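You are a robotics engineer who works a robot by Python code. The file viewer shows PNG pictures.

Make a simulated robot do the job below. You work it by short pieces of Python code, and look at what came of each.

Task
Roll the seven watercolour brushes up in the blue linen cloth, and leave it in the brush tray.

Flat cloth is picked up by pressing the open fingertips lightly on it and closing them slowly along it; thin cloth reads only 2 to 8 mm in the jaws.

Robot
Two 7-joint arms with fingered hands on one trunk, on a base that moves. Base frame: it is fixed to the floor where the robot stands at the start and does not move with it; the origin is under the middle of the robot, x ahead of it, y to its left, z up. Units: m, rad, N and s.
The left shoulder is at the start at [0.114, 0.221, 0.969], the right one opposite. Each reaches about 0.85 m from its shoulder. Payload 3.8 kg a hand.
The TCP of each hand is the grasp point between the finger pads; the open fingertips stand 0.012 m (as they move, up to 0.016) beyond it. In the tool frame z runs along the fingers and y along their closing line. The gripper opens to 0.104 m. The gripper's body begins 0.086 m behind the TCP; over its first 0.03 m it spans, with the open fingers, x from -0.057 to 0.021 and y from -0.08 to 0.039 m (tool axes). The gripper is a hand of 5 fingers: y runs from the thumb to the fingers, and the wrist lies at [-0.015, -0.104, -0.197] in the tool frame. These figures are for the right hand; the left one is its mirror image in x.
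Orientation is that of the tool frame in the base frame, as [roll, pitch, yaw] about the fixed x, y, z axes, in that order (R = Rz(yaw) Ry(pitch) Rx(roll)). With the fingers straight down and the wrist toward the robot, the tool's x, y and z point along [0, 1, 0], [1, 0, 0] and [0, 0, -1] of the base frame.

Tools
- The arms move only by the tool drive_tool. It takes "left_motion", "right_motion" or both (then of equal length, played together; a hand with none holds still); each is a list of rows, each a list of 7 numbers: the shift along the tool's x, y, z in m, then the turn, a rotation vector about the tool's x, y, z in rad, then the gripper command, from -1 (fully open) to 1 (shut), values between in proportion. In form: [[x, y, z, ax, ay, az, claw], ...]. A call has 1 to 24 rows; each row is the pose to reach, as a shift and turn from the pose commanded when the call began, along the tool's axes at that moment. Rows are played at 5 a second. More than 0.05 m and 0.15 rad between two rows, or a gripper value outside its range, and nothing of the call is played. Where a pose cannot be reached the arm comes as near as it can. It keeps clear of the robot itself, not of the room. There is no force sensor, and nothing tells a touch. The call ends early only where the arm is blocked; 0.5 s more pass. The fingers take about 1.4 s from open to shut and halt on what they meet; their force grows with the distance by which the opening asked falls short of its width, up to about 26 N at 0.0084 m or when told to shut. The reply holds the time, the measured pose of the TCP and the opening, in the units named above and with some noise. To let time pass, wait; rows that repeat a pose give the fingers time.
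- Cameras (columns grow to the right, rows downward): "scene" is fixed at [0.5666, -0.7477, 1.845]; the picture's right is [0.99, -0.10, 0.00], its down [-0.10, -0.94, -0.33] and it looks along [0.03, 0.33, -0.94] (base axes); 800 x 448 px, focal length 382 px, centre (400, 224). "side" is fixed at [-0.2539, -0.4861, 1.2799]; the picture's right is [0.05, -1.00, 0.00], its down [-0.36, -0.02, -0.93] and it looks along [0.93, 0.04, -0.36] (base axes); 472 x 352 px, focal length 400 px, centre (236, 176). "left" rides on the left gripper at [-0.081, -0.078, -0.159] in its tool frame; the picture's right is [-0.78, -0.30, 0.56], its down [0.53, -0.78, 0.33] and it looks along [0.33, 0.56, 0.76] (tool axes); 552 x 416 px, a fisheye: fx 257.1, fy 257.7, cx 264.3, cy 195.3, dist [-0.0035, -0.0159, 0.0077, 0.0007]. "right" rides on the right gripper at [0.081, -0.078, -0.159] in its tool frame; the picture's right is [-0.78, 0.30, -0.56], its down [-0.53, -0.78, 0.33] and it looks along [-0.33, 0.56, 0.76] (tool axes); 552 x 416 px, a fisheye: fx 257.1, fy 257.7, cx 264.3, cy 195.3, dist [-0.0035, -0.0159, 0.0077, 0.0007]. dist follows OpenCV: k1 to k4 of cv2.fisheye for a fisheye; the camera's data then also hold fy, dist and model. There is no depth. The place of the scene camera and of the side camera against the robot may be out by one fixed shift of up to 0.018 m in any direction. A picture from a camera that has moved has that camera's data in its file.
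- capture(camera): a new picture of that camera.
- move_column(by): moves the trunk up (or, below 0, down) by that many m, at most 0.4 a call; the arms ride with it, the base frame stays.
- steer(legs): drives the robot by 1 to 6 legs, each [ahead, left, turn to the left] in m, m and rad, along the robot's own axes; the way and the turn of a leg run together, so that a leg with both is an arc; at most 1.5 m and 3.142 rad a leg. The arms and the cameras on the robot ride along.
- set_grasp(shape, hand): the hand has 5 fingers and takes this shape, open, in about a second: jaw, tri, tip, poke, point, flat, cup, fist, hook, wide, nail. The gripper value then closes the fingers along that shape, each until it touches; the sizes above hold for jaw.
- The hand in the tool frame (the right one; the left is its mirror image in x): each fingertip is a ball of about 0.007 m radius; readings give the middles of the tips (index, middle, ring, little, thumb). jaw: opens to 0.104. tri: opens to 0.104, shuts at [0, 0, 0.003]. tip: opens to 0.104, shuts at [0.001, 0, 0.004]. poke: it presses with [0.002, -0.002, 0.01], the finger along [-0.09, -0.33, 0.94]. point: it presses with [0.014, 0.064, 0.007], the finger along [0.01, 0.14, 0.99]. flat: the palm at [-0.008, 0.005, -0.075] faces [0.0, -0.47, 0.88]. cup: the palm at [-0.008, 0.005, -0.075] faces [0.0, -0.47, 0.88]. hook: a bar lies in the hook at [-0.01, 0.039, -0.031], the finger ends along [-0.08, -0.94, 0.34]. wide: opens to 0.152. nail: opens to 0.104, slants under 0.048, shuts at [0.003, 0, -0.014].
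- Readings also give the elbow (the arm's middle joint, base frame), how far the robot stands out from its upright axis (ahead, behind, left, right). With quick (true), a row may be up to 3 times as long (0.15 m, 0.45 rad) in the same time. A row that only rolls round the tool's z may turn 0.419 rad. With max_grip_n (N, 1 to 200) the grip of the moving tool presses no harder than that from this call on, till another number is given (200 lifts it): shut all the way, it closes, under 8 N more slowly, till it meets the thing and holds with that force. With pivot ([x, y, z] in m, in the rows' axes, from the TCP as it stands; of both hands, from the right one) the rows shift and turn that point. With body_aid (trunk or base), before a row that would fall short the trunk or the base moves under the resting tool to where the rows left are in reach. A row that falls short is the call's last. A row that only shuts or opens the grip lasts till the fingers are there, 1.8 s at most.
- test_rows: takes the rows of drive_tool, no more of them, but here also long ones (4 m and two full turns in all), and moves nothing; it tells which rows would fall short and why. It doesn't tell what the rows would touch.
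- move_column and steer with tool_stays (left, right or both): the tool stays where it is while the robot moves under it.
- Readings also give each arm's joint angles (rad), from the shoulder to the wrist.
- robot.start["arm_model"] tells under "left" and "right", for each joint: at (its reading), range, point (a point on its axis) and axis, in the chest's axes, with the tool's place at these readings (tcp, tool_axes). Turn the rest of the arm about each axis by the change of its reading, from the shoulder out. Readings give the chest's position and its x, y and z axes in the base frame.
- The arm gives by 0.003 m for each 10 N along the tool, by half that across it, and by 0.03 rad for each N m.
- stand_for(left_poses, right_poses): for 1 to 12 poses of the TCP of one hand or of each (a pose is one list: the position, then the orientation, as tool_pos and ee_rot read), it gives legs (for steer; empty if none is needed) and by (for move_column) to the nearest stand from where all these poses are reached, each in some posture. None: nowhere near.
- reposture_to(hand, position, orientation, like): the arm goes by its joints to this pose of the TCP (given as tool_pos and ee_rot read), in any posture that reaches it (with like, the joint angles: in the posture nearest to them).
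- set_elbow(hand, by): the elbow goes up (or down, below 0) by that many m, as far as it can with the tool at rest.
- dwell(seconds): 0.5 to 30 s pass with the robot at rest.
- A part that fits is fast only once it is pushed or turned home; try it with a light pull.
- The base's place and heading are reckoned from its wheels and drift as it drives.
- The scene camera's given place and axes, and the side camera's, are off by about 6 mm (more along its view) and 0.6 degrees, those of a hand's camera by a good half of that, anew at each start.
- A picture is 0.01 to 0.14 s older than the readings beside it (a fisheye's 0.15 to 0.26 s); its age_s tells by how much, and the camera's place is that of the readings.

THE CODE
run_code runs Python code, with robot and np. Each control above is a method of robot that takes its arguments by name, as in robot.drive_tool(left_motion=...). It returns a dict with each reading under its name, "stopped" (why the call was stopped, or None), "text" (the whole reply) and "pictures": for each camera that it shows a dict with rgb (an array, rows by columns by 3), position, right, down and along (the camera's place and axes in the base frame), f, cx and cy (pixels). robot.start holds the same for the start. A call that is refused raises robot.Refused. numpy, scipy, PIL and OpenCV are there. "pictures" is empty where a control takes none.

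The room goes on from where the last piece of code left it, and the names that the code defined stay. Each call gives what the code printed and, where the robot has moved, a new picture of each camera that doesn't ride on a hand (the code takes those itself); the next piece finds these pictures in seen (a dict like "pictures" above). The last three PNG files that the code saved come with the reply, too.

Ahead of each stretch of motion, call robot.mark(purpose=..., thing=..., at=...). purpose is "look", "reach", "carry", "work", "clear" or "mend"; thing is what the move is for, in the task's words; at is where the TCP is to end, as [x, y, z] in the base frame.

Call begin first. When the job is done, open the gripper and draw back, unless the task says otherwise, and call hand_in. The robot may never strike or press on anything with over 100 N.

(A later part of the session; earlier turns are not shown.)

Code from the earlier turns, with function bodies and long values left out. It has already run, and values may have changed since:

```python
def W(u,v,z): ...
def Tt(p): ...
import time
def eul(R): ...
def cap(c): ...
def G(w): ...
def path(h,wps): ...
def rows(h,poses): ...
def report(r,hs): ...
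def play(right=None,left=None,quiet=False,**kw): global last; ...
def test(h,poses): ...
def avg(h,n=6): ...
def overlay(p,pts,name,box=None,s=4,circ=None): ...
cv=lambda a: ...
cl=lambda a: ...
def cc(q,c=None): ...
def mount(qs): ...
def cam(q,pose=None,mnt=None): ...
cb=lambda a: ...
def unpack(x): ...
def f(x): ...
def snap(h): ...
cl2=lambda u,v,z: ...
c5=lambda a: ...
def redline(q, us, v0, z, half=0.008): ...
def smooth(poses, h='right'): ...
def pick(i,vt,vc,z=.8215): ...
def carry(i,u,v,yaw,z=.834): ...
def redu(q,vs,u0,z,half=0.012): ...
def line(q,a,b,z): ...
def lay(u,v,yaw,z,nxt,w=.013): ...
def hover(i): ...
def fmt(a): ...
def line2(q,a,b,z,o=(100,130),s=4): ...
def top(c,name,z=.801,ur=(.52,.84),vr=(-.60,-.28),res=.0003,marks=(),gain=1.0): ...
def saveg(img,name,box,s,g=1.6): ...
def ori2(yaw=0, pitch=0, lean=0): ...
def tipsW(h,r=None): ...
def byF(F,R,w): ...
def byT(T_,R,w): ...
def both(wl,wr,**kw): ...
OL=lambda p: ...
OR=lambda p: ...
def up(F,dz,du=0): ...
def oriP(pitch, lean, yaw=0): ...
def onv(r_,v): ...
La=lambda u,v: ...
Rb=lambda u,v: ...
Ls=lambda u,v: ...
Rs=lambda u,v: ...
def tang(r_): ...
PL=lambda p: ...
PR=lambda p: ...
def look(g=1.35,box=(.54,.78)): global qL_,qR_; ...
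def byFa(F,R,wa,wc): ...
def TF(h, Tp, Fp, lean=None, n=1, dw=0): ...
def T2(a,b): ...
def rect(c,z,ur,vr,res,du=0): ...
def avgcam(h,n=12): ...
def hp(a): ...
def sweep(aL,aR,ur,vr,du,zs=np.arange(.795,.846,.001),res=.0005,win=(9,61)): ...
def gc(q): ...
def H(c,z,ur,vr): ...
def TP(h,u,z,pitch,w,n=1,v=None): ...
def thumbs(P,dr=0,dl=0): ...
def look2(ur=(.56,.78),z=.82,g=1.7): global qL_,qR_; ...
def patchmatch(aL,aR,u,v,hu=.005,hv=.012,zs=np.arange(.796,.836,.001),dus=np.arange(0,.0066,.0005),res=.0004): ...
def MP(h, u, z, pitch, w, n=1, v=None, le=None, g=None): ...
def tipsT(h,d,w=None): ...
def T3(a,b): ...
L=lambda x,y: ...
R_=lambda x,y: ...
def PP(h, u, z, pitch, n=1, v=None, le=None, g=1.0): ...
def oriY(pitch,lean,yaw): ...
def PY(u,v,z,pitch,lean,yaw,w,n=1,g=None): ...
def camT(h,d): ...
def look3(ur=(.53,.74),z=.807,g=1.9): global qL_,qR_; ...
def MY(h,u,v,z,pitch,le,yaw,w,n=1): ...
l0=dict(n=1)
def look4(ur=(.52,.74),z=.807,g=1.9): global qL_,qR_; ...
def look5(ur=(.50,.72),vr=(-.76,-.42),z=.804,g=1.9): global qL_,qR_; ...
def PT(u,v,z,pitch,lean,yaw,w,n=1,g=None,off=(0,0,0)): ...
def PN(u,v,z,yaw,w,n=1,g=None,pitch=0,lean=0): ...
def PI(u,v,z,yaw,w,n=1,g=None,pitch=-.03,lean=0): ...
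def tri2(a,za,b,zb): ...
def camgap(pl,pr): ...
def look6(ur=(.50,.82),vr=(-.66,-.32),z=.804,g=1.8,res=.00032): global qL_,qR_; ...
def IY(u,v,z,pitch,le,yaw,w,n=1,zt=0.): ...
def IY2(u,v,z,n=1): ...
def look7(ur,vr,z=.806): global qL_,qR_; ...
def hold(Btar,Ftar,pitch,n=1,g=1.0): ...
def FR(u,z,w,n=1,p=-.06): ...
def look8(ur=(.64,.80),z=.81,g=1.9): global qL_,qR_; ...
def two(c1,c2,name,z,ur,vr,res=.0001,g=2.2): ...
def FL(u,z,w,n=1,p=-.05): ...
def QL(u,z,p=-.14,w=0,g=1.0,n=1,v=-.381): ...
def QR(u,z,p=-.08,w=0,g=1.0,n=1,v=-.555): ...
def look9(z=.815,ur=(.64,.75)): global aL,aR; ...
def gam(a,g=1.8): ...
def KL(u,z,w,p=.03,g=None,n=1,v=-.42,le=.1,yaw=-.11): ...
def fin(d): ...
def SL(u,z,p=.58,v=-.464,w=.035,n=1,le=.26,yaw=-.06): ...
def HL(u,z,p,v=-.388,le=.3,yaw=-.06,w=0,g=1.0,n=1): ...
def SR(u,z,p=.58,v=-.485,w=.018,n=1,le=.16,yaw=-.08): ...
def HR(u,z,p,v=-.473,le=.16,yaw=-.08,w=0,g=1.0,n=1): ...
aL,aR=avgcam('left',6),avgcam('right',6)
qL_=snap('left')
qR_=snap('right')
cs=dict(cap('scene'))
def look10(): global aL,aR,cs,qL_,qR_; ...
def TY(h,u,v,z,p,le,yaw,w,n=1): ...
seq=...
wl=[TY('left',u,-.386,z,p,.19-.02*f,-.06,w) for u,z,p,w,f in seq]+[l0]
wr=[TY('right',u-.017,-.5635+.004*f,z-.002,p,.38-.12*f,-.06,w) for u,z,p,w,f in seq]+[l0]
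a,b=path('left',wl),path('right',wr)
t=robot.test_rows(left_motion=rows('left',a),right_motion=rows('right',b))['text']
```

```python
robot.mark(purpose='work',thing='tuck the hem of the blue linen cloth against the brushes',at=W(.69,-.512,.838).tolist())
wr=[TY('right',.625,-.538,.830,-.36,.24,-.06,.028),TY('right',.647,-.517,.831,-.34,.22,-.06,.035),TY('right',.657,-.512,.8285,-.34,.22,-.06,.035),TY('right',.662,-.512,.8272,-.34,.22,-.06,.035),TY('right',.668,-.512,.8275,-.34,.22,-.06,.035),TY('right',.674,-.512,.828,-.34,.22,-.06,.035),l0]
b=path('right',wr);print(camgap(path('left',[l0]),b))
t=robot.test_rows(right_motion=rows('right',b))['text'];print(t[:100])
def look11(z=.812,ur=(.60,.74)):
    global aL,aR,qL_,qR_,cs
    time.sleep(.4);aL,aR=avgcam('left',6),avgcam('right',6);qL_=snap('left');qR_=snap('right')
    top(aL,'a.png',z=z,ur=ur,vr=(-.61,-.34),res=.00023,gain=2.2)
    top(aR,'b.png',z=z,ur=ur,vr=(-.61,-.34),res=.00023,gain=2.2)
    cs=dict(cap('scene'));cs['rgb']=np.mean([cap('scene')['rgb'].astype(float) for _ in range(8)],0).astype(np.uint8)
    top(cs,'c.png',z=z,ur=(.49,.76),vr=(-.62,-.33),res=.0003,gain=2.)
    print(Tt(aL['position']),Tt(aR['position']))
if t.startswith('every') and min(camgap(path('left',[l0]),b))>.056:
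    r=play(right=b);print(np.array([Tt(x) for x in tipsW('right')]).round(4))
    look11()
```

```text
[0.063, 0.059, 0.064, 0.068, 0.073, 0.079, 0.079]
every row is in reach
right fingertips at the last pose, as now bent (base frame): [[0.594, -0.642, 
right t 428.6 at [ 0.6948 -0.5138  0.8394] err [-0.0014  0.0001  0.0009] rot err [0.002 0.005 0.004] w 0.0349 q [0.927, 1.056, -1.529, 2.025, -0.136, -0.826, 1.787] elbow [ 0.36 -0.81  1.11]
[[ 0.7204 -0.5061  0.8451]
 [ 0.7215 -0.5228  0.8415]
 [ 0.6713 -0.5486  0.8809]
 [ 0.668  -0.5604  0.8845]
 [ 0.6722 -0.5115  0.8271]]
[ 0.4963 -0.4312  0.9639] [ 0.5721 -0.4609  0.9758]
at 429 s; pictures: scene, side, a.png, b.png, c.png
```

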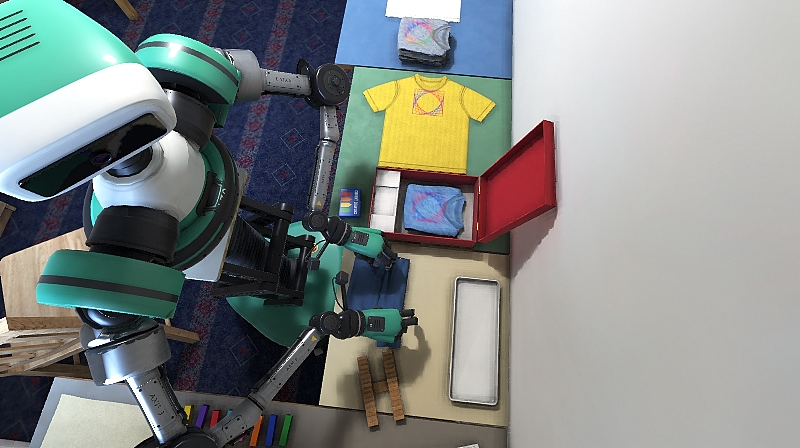

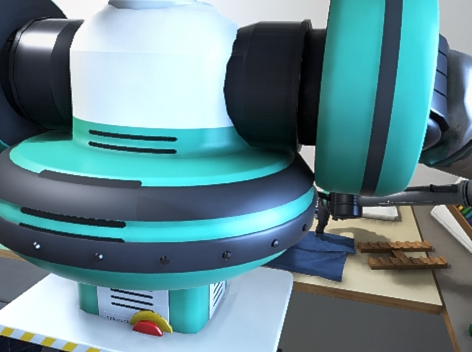

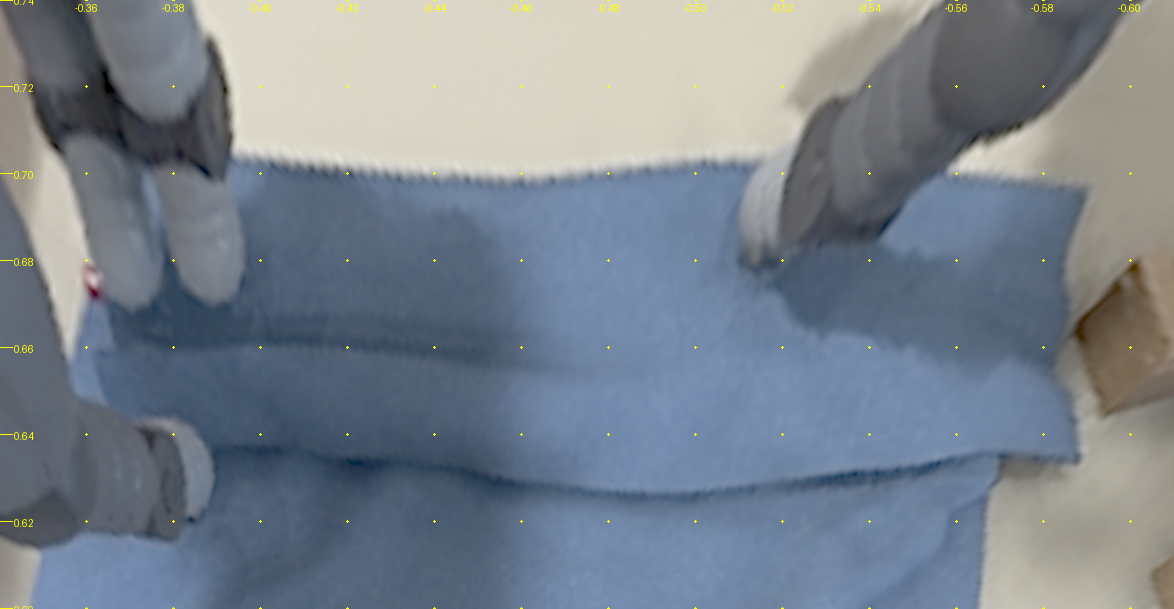

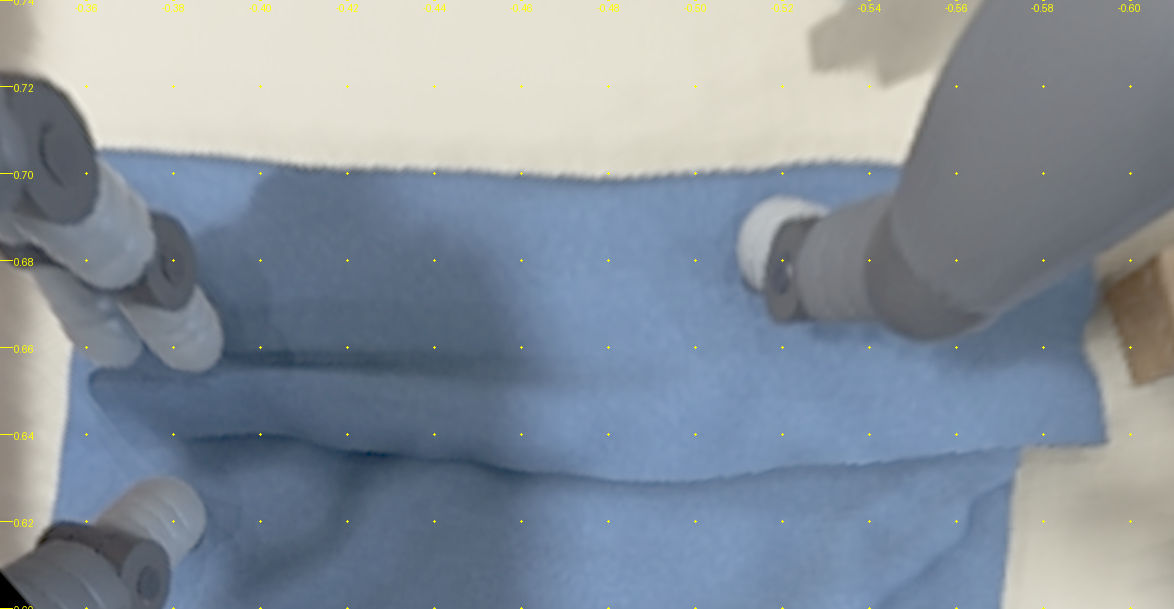

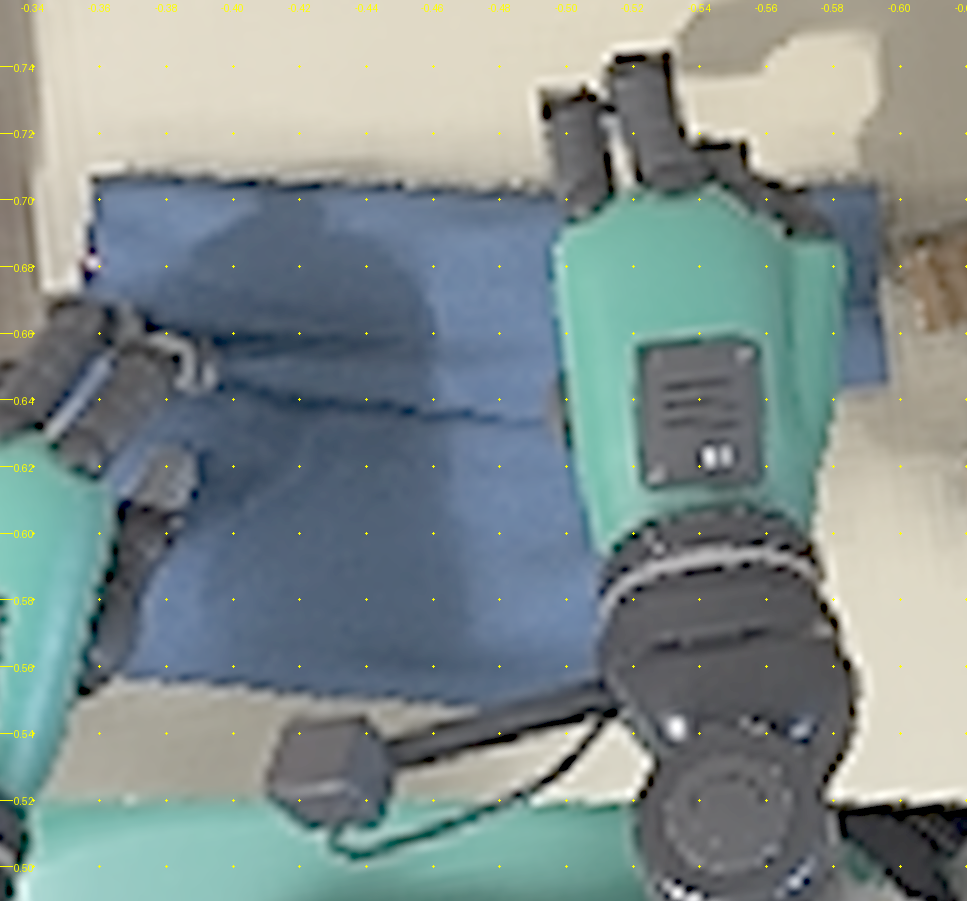

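```python
wr=[TY('right',.678,-.510,.8268,-.34,.22,-.06,.035),TY('right',.682,-.508,.8265,-.34,.22,-.06,.035),TY('right',.686,-.506,.8262,-.34,.22,-.06,.035),l0]
r=play(right=path('right',wr));print(np.array([Tt(x) for x in tipsW('right')]).round(4))
look11()
```

```text
right t 429.6 at [ 0.707  -0.5095  0.8371] err [-0.0012 -0.0016  0.0004] rot err [0.002 0.007 0.005] w 0.0352 q [0.934, 1.014, -1.522, 1.977, -0.12, -0.817, 1.773] elbow [ 0.37 -0.81  1.1 ]
[[ 0.7324 -0.5001  0.8433]
 [ 0.7335 -0.5168  0.8397]
 [ 0.6833 -0.5426  0.8791]
 [ 0.68   -0.5544  0.8827]
 [ 0.6842 -0.5055  0.8253]]
[ 0.4963 -0.4312  0.9639] [ 0.5841 -0.4549  0.974 ]
at 430 s; pictures: scene, side, a.png, b.png, c.png
```

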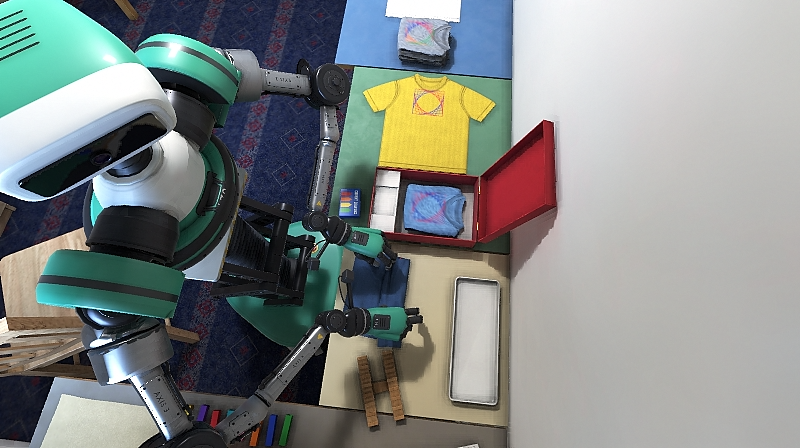

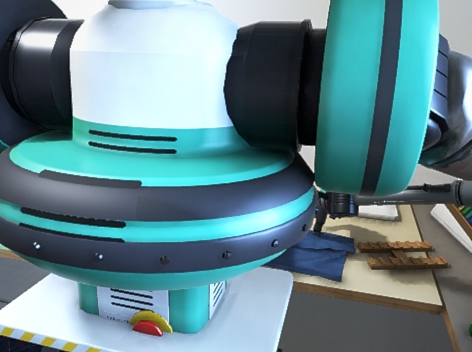

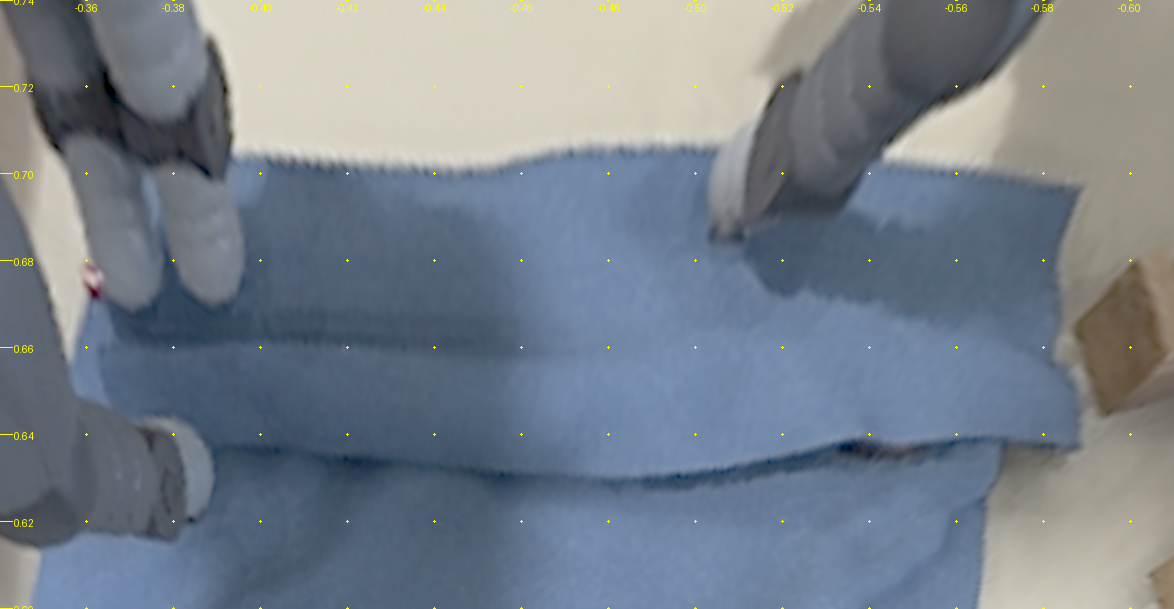

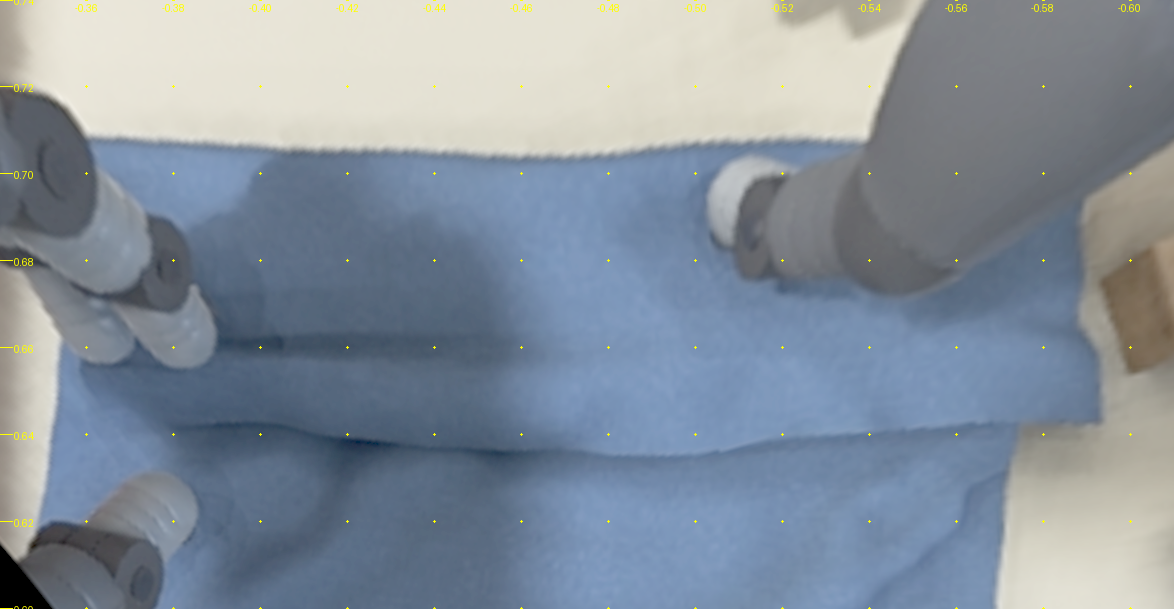

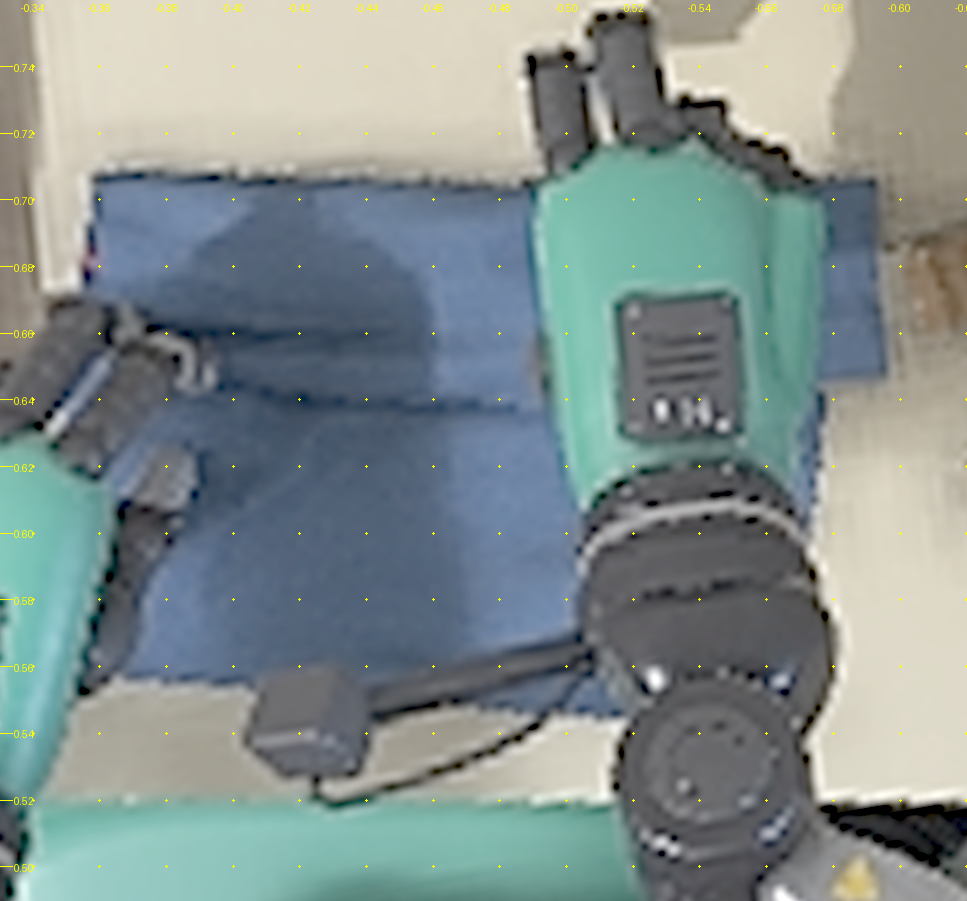

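```python
robot.mark(purpose='work',thing='tuck the hem of the blue linen cloth against the brushes',at=W(.665,-.53,.825).tolist())
def tR(u,z,v=-.53,p=-.47,le=.36,w=.05): return TY('right',u,v,z,p,le,-.08,w)
def tL(u,z,v=-.425,p=-.65,le=.30,w=.05): return TY('left',u,v,z,p,le,-.08,w)
wr=[tR(.684,.835,-.509,-.36,.25,.04),tR(.660,.837,-.52,-.41,.31,.046),tR(.634,.829,-.528,-.45,.35),tR(.623,.817),tR(.623,.8105),tR(.628,.810),tR(.633,.810),tR(.638,.810),l0]
wl=[tL(.619,.826,-.389,-.44,.21,.03),tL(.620,.825,-.398,-.52,.25,.04),tL(.622,.821,-.412,-.60,.29,.047),tL(.625,.815,-.423),tL(.628,.8105),tL(.634,.810),tL(.640,.810),tL(.646,.810),l0]
a,b=path('left',wl),path('right',wr);print(camgap(a,b))
t=robot.test_rows(left_motion=rows('left',a),right_motion=rows('right',b))['text'];print(t[:100])
for h,d in (('left',wl[-2]),('right',wr[-2]),('right',wr[4])):
    s=1 if h=='left' else -1
    print(h,tipsT(h,d),[Tt(d['p']+d['R']@np.array(x)).round(3).tolist() for x in ([s*.057,-.08,-.1],[s*.058,-.02,-.06])])
if t.startswith('every') and min(camgap(a,b))>.056:
    r=both(wl,wr)
    look11()
```

```text
[0.097, 0.089, 0.081, 0.07, 0.067, 0.067, 0.066, 0.066, 0.066]
every row is in reach
left fingertips at the last pose, as now bent (base frame): [[0.579, -0.567, 0
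left [[0.6954, -0.4378, 0.8497], [0.6999, -0.4213, 0.8455], [0.6463, -0.4252, 0.8096]] [[0.566, -0.334, 0.845], [0.636, -0.35, 0.851]]
right [[0.6948, -0.5258, 0.8405], [0.6963, -0.5424, 0.835], [0.6382, -0.5298, 0.8096]] [[0.554, -0.613, 0.856], [0.625, -0.606, 0.849]]
right [[0.6798, -0.5258, 0.841], [0.6813, -0.5424, 0.8355], [0.6232, -0.5298, 0.8101]] [[0.539, -0.613, 0.856], [0.61, -0.606, 0.85]]
right t 431.6 at [ 0.6655 -0.5345  0.8261] err [ 0.0002 -0.0015 -0.0005] rot err [0.001 0.002 0.003] w 0.0485 q [0.719, 1.168, -1.48, 2.032, -0.646, -0.702, 2.204] elbow [ 0.32 -0.83  1.11]
left t 431.6 at [ 0.671  -0.4265  0.832 ] err [ 0.001  -0.0003  0.0007] rot err [ 0.     0.002 -0.001] w 0.0487 q [0.995, 0.428, -1.85, 1.763, -0.597, -1.199, 2.105] elbow [ 0.46 -0.04  1.05]
left tips [[0.6949, -0.4383, 0.8499], [0.6999, -0.4213, 0.8461], [0.6451, -0.4249, 0.8088]] [[-0.0094, 0.0318, 0.0037], [0.0087, 0.0324, 0.0036], [0.0001, -0.0335, 0.0029]]
right tips [[0.6943, -0.5255, 0.8405], [0.6953, -0.5423, 0.835], [0.637, -0.53, 0.8103]] [[0.0091, 0.0315, 0.0038], [-0.0086, 0.0311, 0.0036], [0.0002, -0.0328, 0.0018]]
[ 0.4996 -0.443   0.924 ] [ 0.5216 -0.5005  0.9504]
at 432 s; pictures: scene, side, a.png, b.png, c.png
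```

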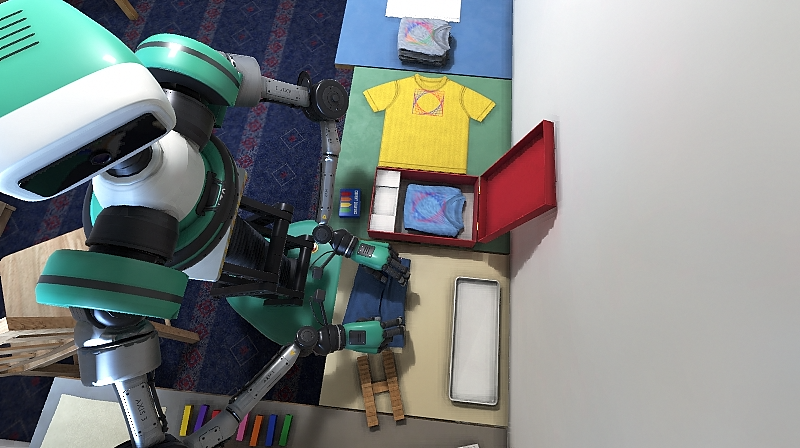

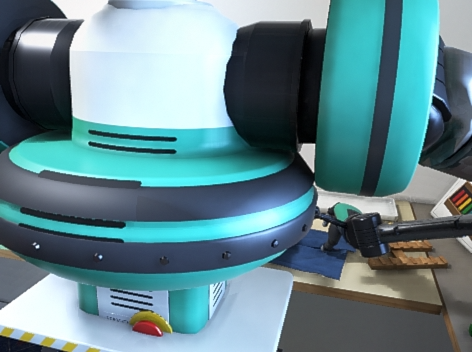

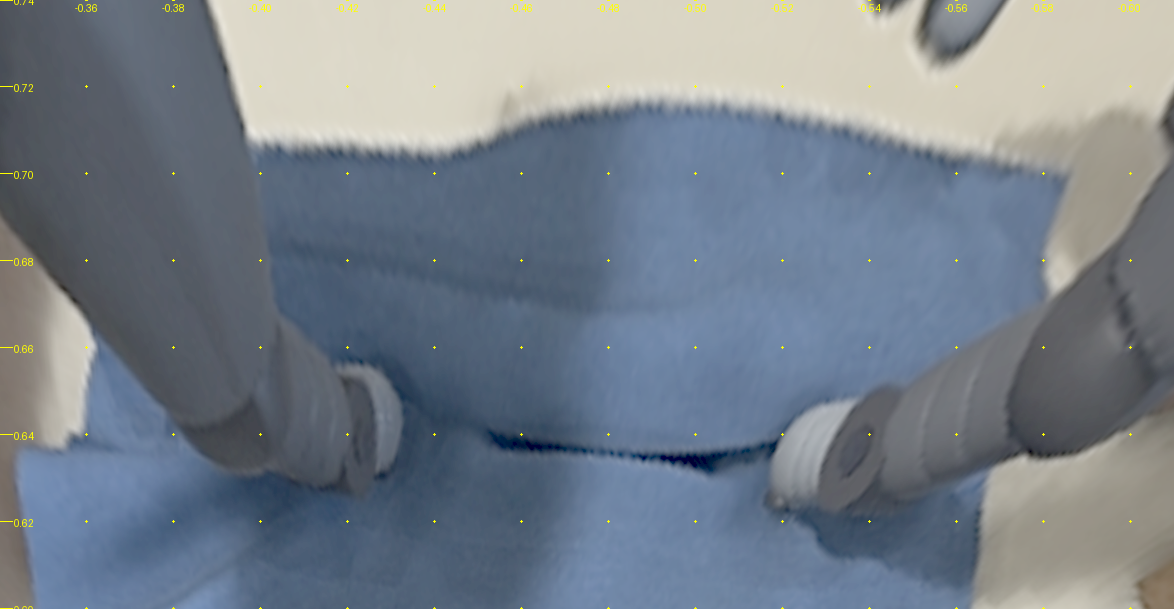

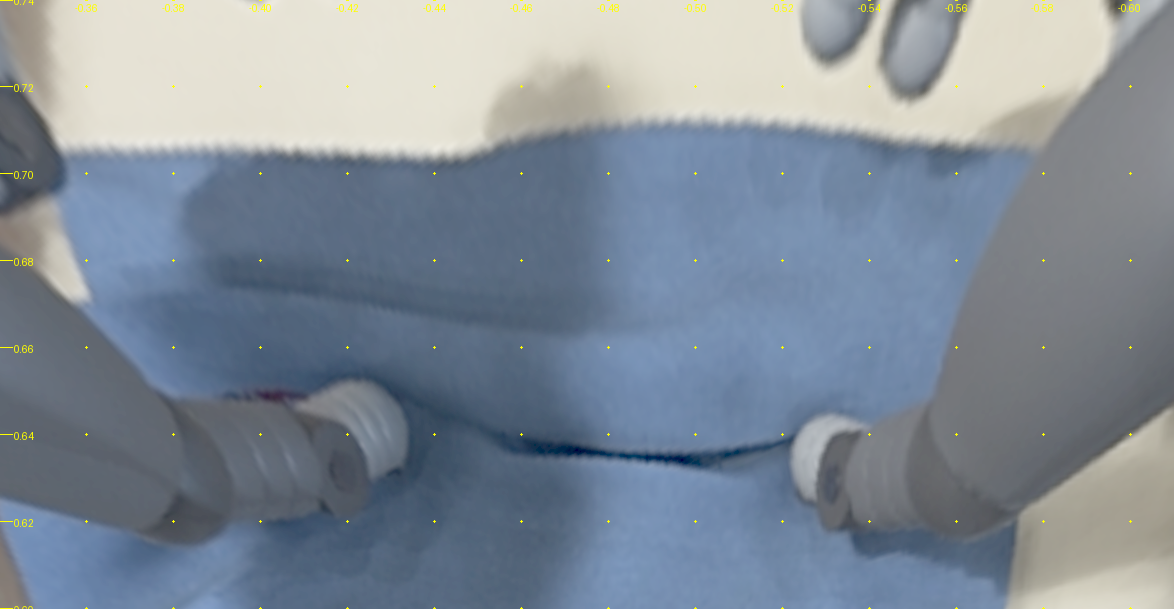

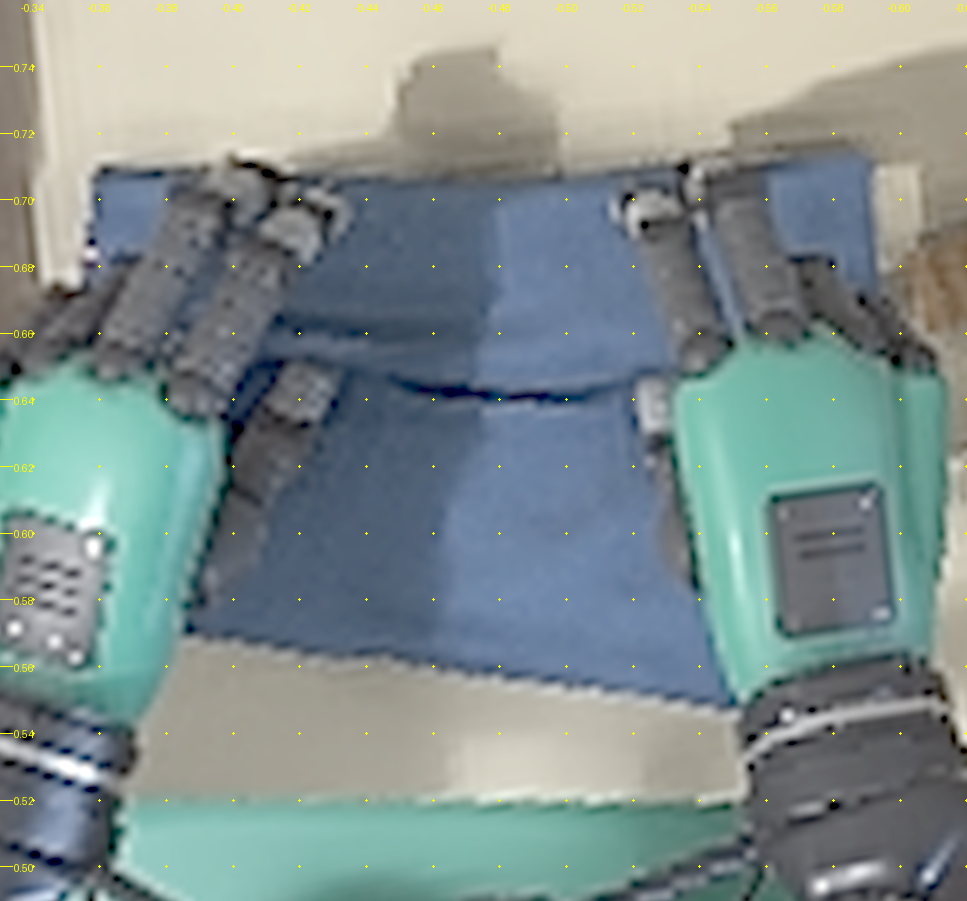

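```python
def pose(d): return [*map(float,d['p']),*map(float,eul(d['R']))]
def FL_(u,z,p,w,v=-.378,le=.05,yaw=-.12,n=1): return byF((u,v,z),oriY(p,-le,yaw),w)|dict(n=n)
def FR_(u,z,p,w,v=-.548,le=.15,yaw=0.,n=1): return byF((u,v,z),oriY(p,le,yaw),w)|dict(n=n)
pl=[FL_(.583,.807,.1,.05),FL_(.535,.807,-.5,.05),FL_(.526,.807,-.6,.012),FL_(.526,.808,-.15,0),FL_(.60,.86,.1,0),FL_(.70,.83,.3,0)]
pr=[FR_(.573,.807,.1,.05),FR_(.535,.807,-.5,.05),FR_(.526,.807,-.6,.012),FR_(.526,.808,-.15,0),FR_(.60,.86,.1,0),FR_(.70,.83,.3,0)]
print(robot.stand_for(left_poses=[pose(d) for d in pl],right_poses=[pose(d) for d in pr])['text'])
print(robot.stand_for(left_poses=[pose(d) for d in pl[:4]],right_poses=[pose(d) for d in pr[:4]])['text'])
print(robot.test_rows(left_motion=rows('left',[[d['p'],d['R'],d['g']] for d in pl]),right_motion=rows('right',[[d['p'],d['R'],d['g']] for d in pr]))['text'])
print(robot.start['arm_model']['left']['range'],robot.start['arm_model']['right']['range'])
print(camgap([[d['p'],d['R'],0] for d in pl],[[d['p'],d['R'],0] for d in pr]))
```

```text
legs: []
by: 0.0
legs: []
by: 0.0
every row is in reach
left fingertips at the last pose, as now bent (base frame): [[0.627, -0.529, 0.823], [0.633, -0.512, 0.822], [0.62, -0.488, 0.89], [0.624, -0.476, 0.896], [0.571, -0.501, 0.843]]
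right fingertips at the last pose, as now bent (base frame): [[0.597, -0.677, 0.824], [0.593, -0.694, 0.821], [0.567, -0.714, 0.886], [0.564, -0.726, 0.891], [0.534, -0.673, 0.843]]
[[-1.15192, 2.96706], [-0.40143, 2.56563], [-2.56563, 2.56563], [0.03491, 2.51327], [-2.86234, 2.86234], [-2.00713, 2.00713], [-3.00197, 3.00197]] [[-1.15192, 2.96706], [-0.40143, 2.56563], [-2.56563, 2.56563], [0.03491, 2.51327], [-2.86234, 2.86234], [-2.00713, 2.00713], [-3.00197, 3.00197]]
[0.053, 0.063, 0.063, 0.056, 0.051, 0.047]
at 432 s; pictures: scene, side
```

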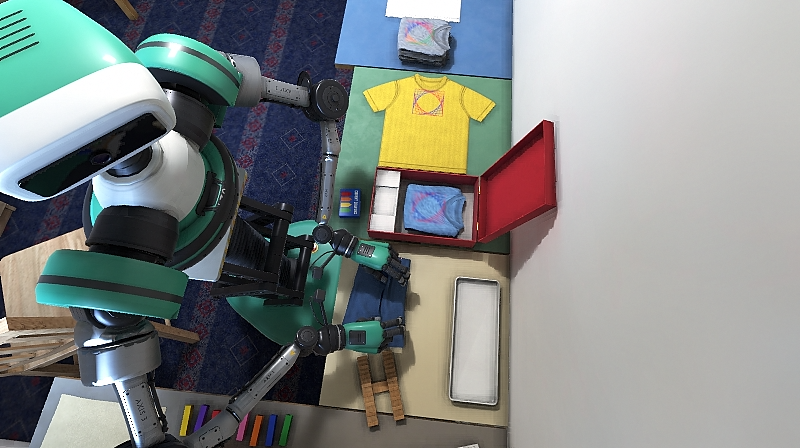

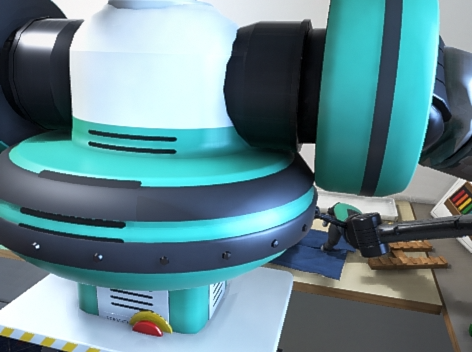

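```python
robot.mark(purpose='reach',thing='near corners of the blue linen cloth',at=W(.535,-.546,.82).tolist())
def FL_(u,z,p,w,v=-.368,le=.05,yaw=-.12,n=1): return byF((u,v,z),oriY(p,-le,yaw),w)|dict(n=n)
def FR_(u,z,p,w,v=-.546,le=.18,yaw=0.,n=1): return byF((u,v,z),oriY(p,le,yaw),w)|dict(n=n)
wl=[tL(.642,.815),tL(.625,.823,-.418,-.60,.27,.055),tL(.597,.826,-.403,-.52,.21,.062),tL(.564,.826,-.386,-.43,.14,.07),tL(.532,.822,-.372,-.35,.08,.076),FL_(.594,.835,-.30,.08),FL_(.590,.822,-.30,.08),l0]
wr=[tR(.634,.815),tR(.616,.823,-.532,-.45,.33,.055),tR(.587,.826,-.536,-.42,.29,.062),tR(.553,.826,-.541,-.38,.25,.068),tR(.521,.822,-.545,-.33,.21,.072),FR_(.575,.835,-.30,.072),FR_(.570,.822,-.30,.072),l0]
a,b=path('left',wl),path('right',wr);print(camgap(a,b))
print([tipsT('left',d) for d in wl[3:7]]);print([tipsT('right',d) for d in wr[3:7]])
t=robot.test_rows(left_motion=rows('left',a),right_motion=rows('right',b))['text'];print(t[:100])
def look12(z=.801,ur=(.48,.72)):
    global aL,aR,qL_,qR_,cs
    time.sleep(.4);aL,aR=avgcam('left',6),avgcam('right',6);qL_=snap('left');qR_=snap('right')
    top(aL,'a.png',z=z,ur=ur,vr=(-.61,-.31),res=.00028,gain=2.)
    top(aR,'b.png',z=z,ur=ur,vr=(-.61,-.31),res=.00028,gain=2.)
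    cs=dict(cap('scene'));cs['rgb']=np.mean([cap('scene')['rgb'].astype(float) for _ in range(8)],0).astype(np.uint8)
    top(cs,'c.png',z=z,ur=(.47,.76),vr=(-.64,-.31),res=.00033,gain=2.)
    print(Tt(aL['position']),Tt(aR['position']))
if t.startswith('every') and min(camgap(a,b))>.056:
    r=both(wl,wr)
    look12()
```

```text
[0.066, 0.062, 0.06, 0.06, 0.06, 0.077, 0.077, 0.077]
[[[0.6395, -0.401, 0.8608], [0.6419, -0.3837, 0.8586], [0.5642, -0.3861, 0.8255]], [[0.6158, -0.3876, 0.8521], [0.6177, -0.3702, 0.8508], [0.5322, -0.3721, 0.8215]], [[0.5929, -0.3767, 0.8351], [0.5953, -0.3593, 0.8343], [0.5046, -0.3572, 0.8079]], [[0.5889, -0.3767, 0.8221], [0.5913, -0.3593, 0.8213], [0.5006, -0.3572, 0.7949]]]
[[[0.6294, -0.5382, 0.8571], [0.6296, -0.5553, 0.853], [0.5532, -0.5409, 0.8256]], [[0.6027, -0.5426, 0.8502], [0.6025, -0.5599, 0.8467], [0.5212, -0.5449, 0.8215]], [[0.5746, -0.5373, 0.8362], [0.5756, -0.5546, 0.8332], [0.4926, -0.5461, 0.8102]], [[0.5696, -0.5373, 0.8232], [0.5706, -0.5546, 0.8202], [0.4876, -0.5461, 0.7972]]]
every row is in reach
left fingertips at the last pose, as now bent (base frame): [[0.485, -0.485, 0
right t 434.0 at [ 0.5286 -0.5483  0.8126] err [ 0.0007 -0.0016 -0.0002] rot err [ 0.002  0.004 -0.005] w 0.0717 q [0.595, 1.384, -1.602, 2.361, -0.595, -0.89, 1.995] elbow [ 0.27 -0.85  1.15]
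left t 434.0 at [ 0.5436 -0.3617  0.8125] err [-0.0007  0.0006  0.0009] rot err [-0.005  0.001 -0.004] w 0.0803 q [0.96, 0.548, -1.897, 2.15, -0.255, -1.529, 1.813] elbow [ 0.44 -0.    1.05]
left tips [[0.5885, -0.3766, 0.8219], [0.5919, -0.3589, 0.8211], [0.4995, -0.3566, 0.7947]] [[-0.0087, 0.0465, 0.0041], [0.0093, 0.0475, 0.0043], [0.0004, -0.0482, 0.0028]]
right tips [[0.5694, -0.5369, 0.8232], [0.5713, -0.5543, 0.8199], [0.4866, -0.5468, 0.7972]] [[0.0092, 0.0428, 0.004], [-0.0086, 0.0436, 0.0046], [-0.0006, -0.044, 0.0026]]
[ 0.4139 -0.4201  0.9442] [ 0.407  -0.4944  0.9532]
at 434 s; pictures: scene, side, a.png, b.png, c.png
```

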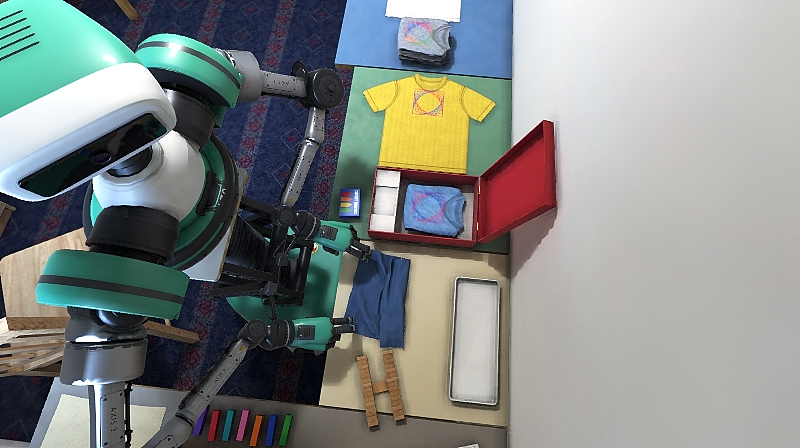

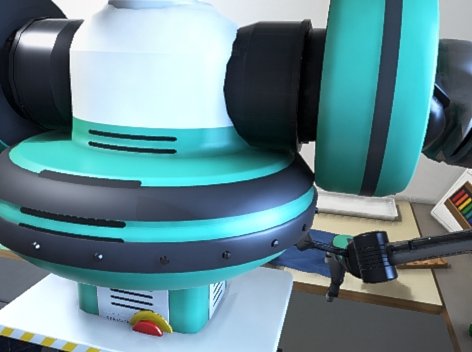

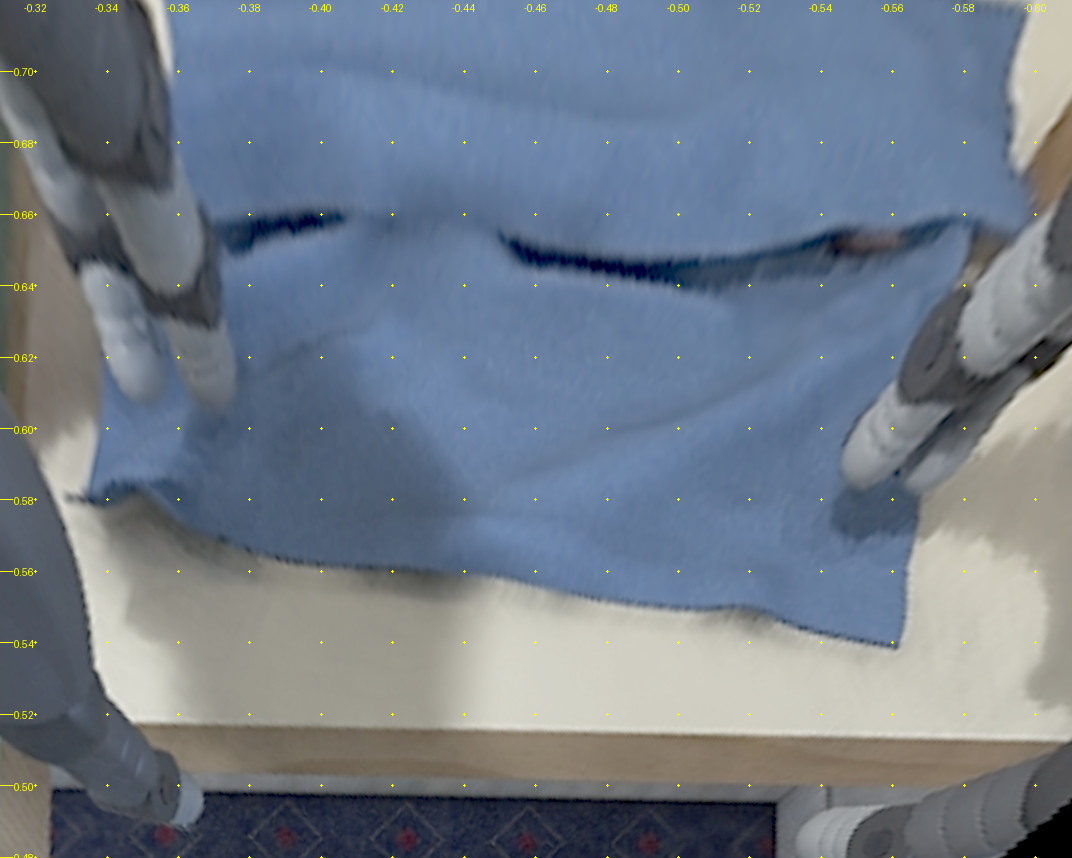

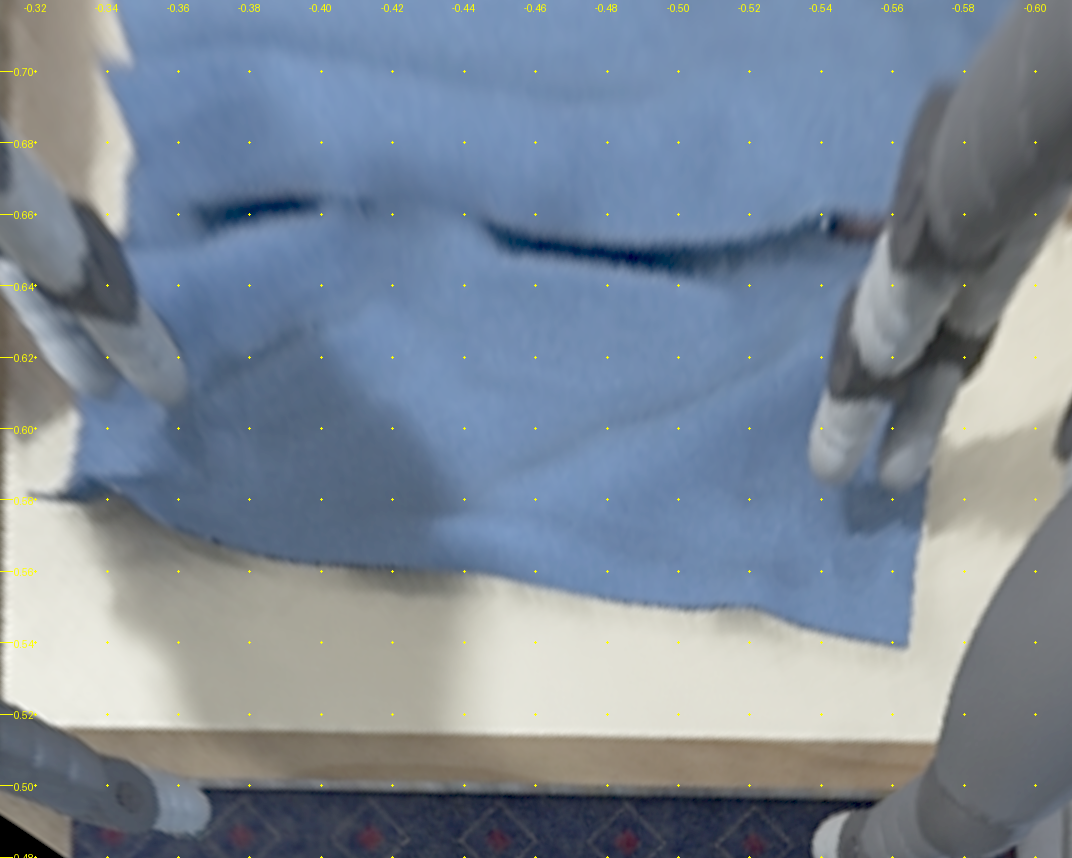

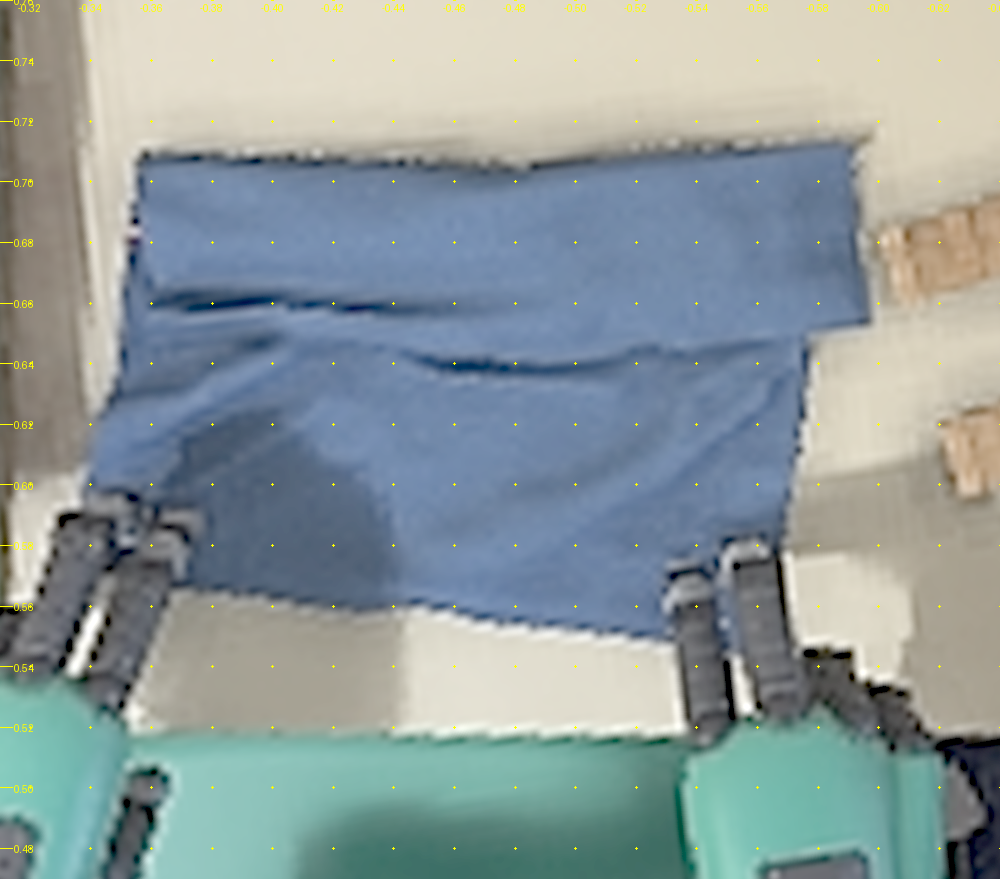

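```python
robot.mark(purpose='work',thing='near corners of the blue linen cloth',at=W(.50,-.545,.795).tolist())
def FL_(u,z,p,w,v=-.366,le=.05,yaw=-.12,n=1): return byF((u,v,z),oriY(p,-le,yaw),w)|dict(n=n)
def FR_(u,z,p,w,v=-.545,le=.16,yaw=0.,n=1): return byF((u,v,z),oriY(p,le,yaw),w)|dict(n=n)
wl=[FL_(.589,.812,-.30,.08),FL_(.589,.8068,-.30,.08),FL_(.583,.8065,-.32,.077),FL_(.573,.8065,-.35,.072),FL_(.562,.8065,-.39,.066),FL_(.551,.8065,-.43,.06),FL_(.540,.8065,-.47,.055),FL_(.530,.8065,-.5,.05),l0]
wr=[FR_(.565,.813,-.30,.072),FR_(.564,.8078,-.30,.072),FR_(.563,.8075,-.32,.069),FR_(.559,.8075,-.35,.066),FR_(.551,.8075,-.39,.062),FR_(.543,.8075,-.43,.058),FR_(.535,.8075,-.47,.054),FR_(.527,.8075,-.5,.05),l0]
a,b=path('left',wl),path('right',wr);print(camgap(a,b))
t=robot.test_rows(left_motion=rows('left',a),right_motion=rows('right',b))['text'];print(t[:100])
if t.startswith('every') and min(camgap(a,b))>.056:
    r=both(wl,wr)
    look12(ur=(.46,.68))
```

```text
[0.075, 0.075, 0.074, 0.074, 0.074, 0.074, 0.074, 0.074, 0.074]
every row is in reach
left fingertips at the last pose, as now bent (base frame): [[0.453, -0.479, 0
right t 436.2 at [ 0.4961 -0.5461  0.7957] err [-0.001  -0.0005  0.0003] rot err [0.    0.007 0.002] w 0.0507 q [0.429, 1.307, -1.681, 2.272, -1.065, -1.094, 2.21] elbow [ 0.26 -0.85  1.12]
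left t 436.2 at [ 0.499  -0.364   0.7949] err [-0.0014 -0.0018  0.0005] rot err [-0.003 -0.003 -0.002] w 0.0532 q [0.834, 0.48, -2.059, 2.086, -0.621, -1.681, 1.922] elbow [ 0.42 -0.02  1.02]
left tips [[0.53, -0.3747, 0.8073], [0.534, -0.3591, 0.8072], [0.4729, -0.3591, 0.7761]] [[-0.0086, 0.0333, 0.0039], [0.0074, 0.0351, 0.0042], [0.0, -0.0331, 0.0028]]
right tips [[0.5267, -0.5361, 0.8089], [0.5301, -0.5528, 0.8068], [0.4702, -0.5448, 0.777]] [[0.009, 0.0324, 0.0038], [-0.008, 0.0344, 0.0045], [0.0003, -0.0325, 0.0033]]
[ 0.3462 -0.4171  0.8999] [ 0.3513 -0.49    0.908 ]
at 436 s; pictures: scene, side, a.png, b.png, c.png
```

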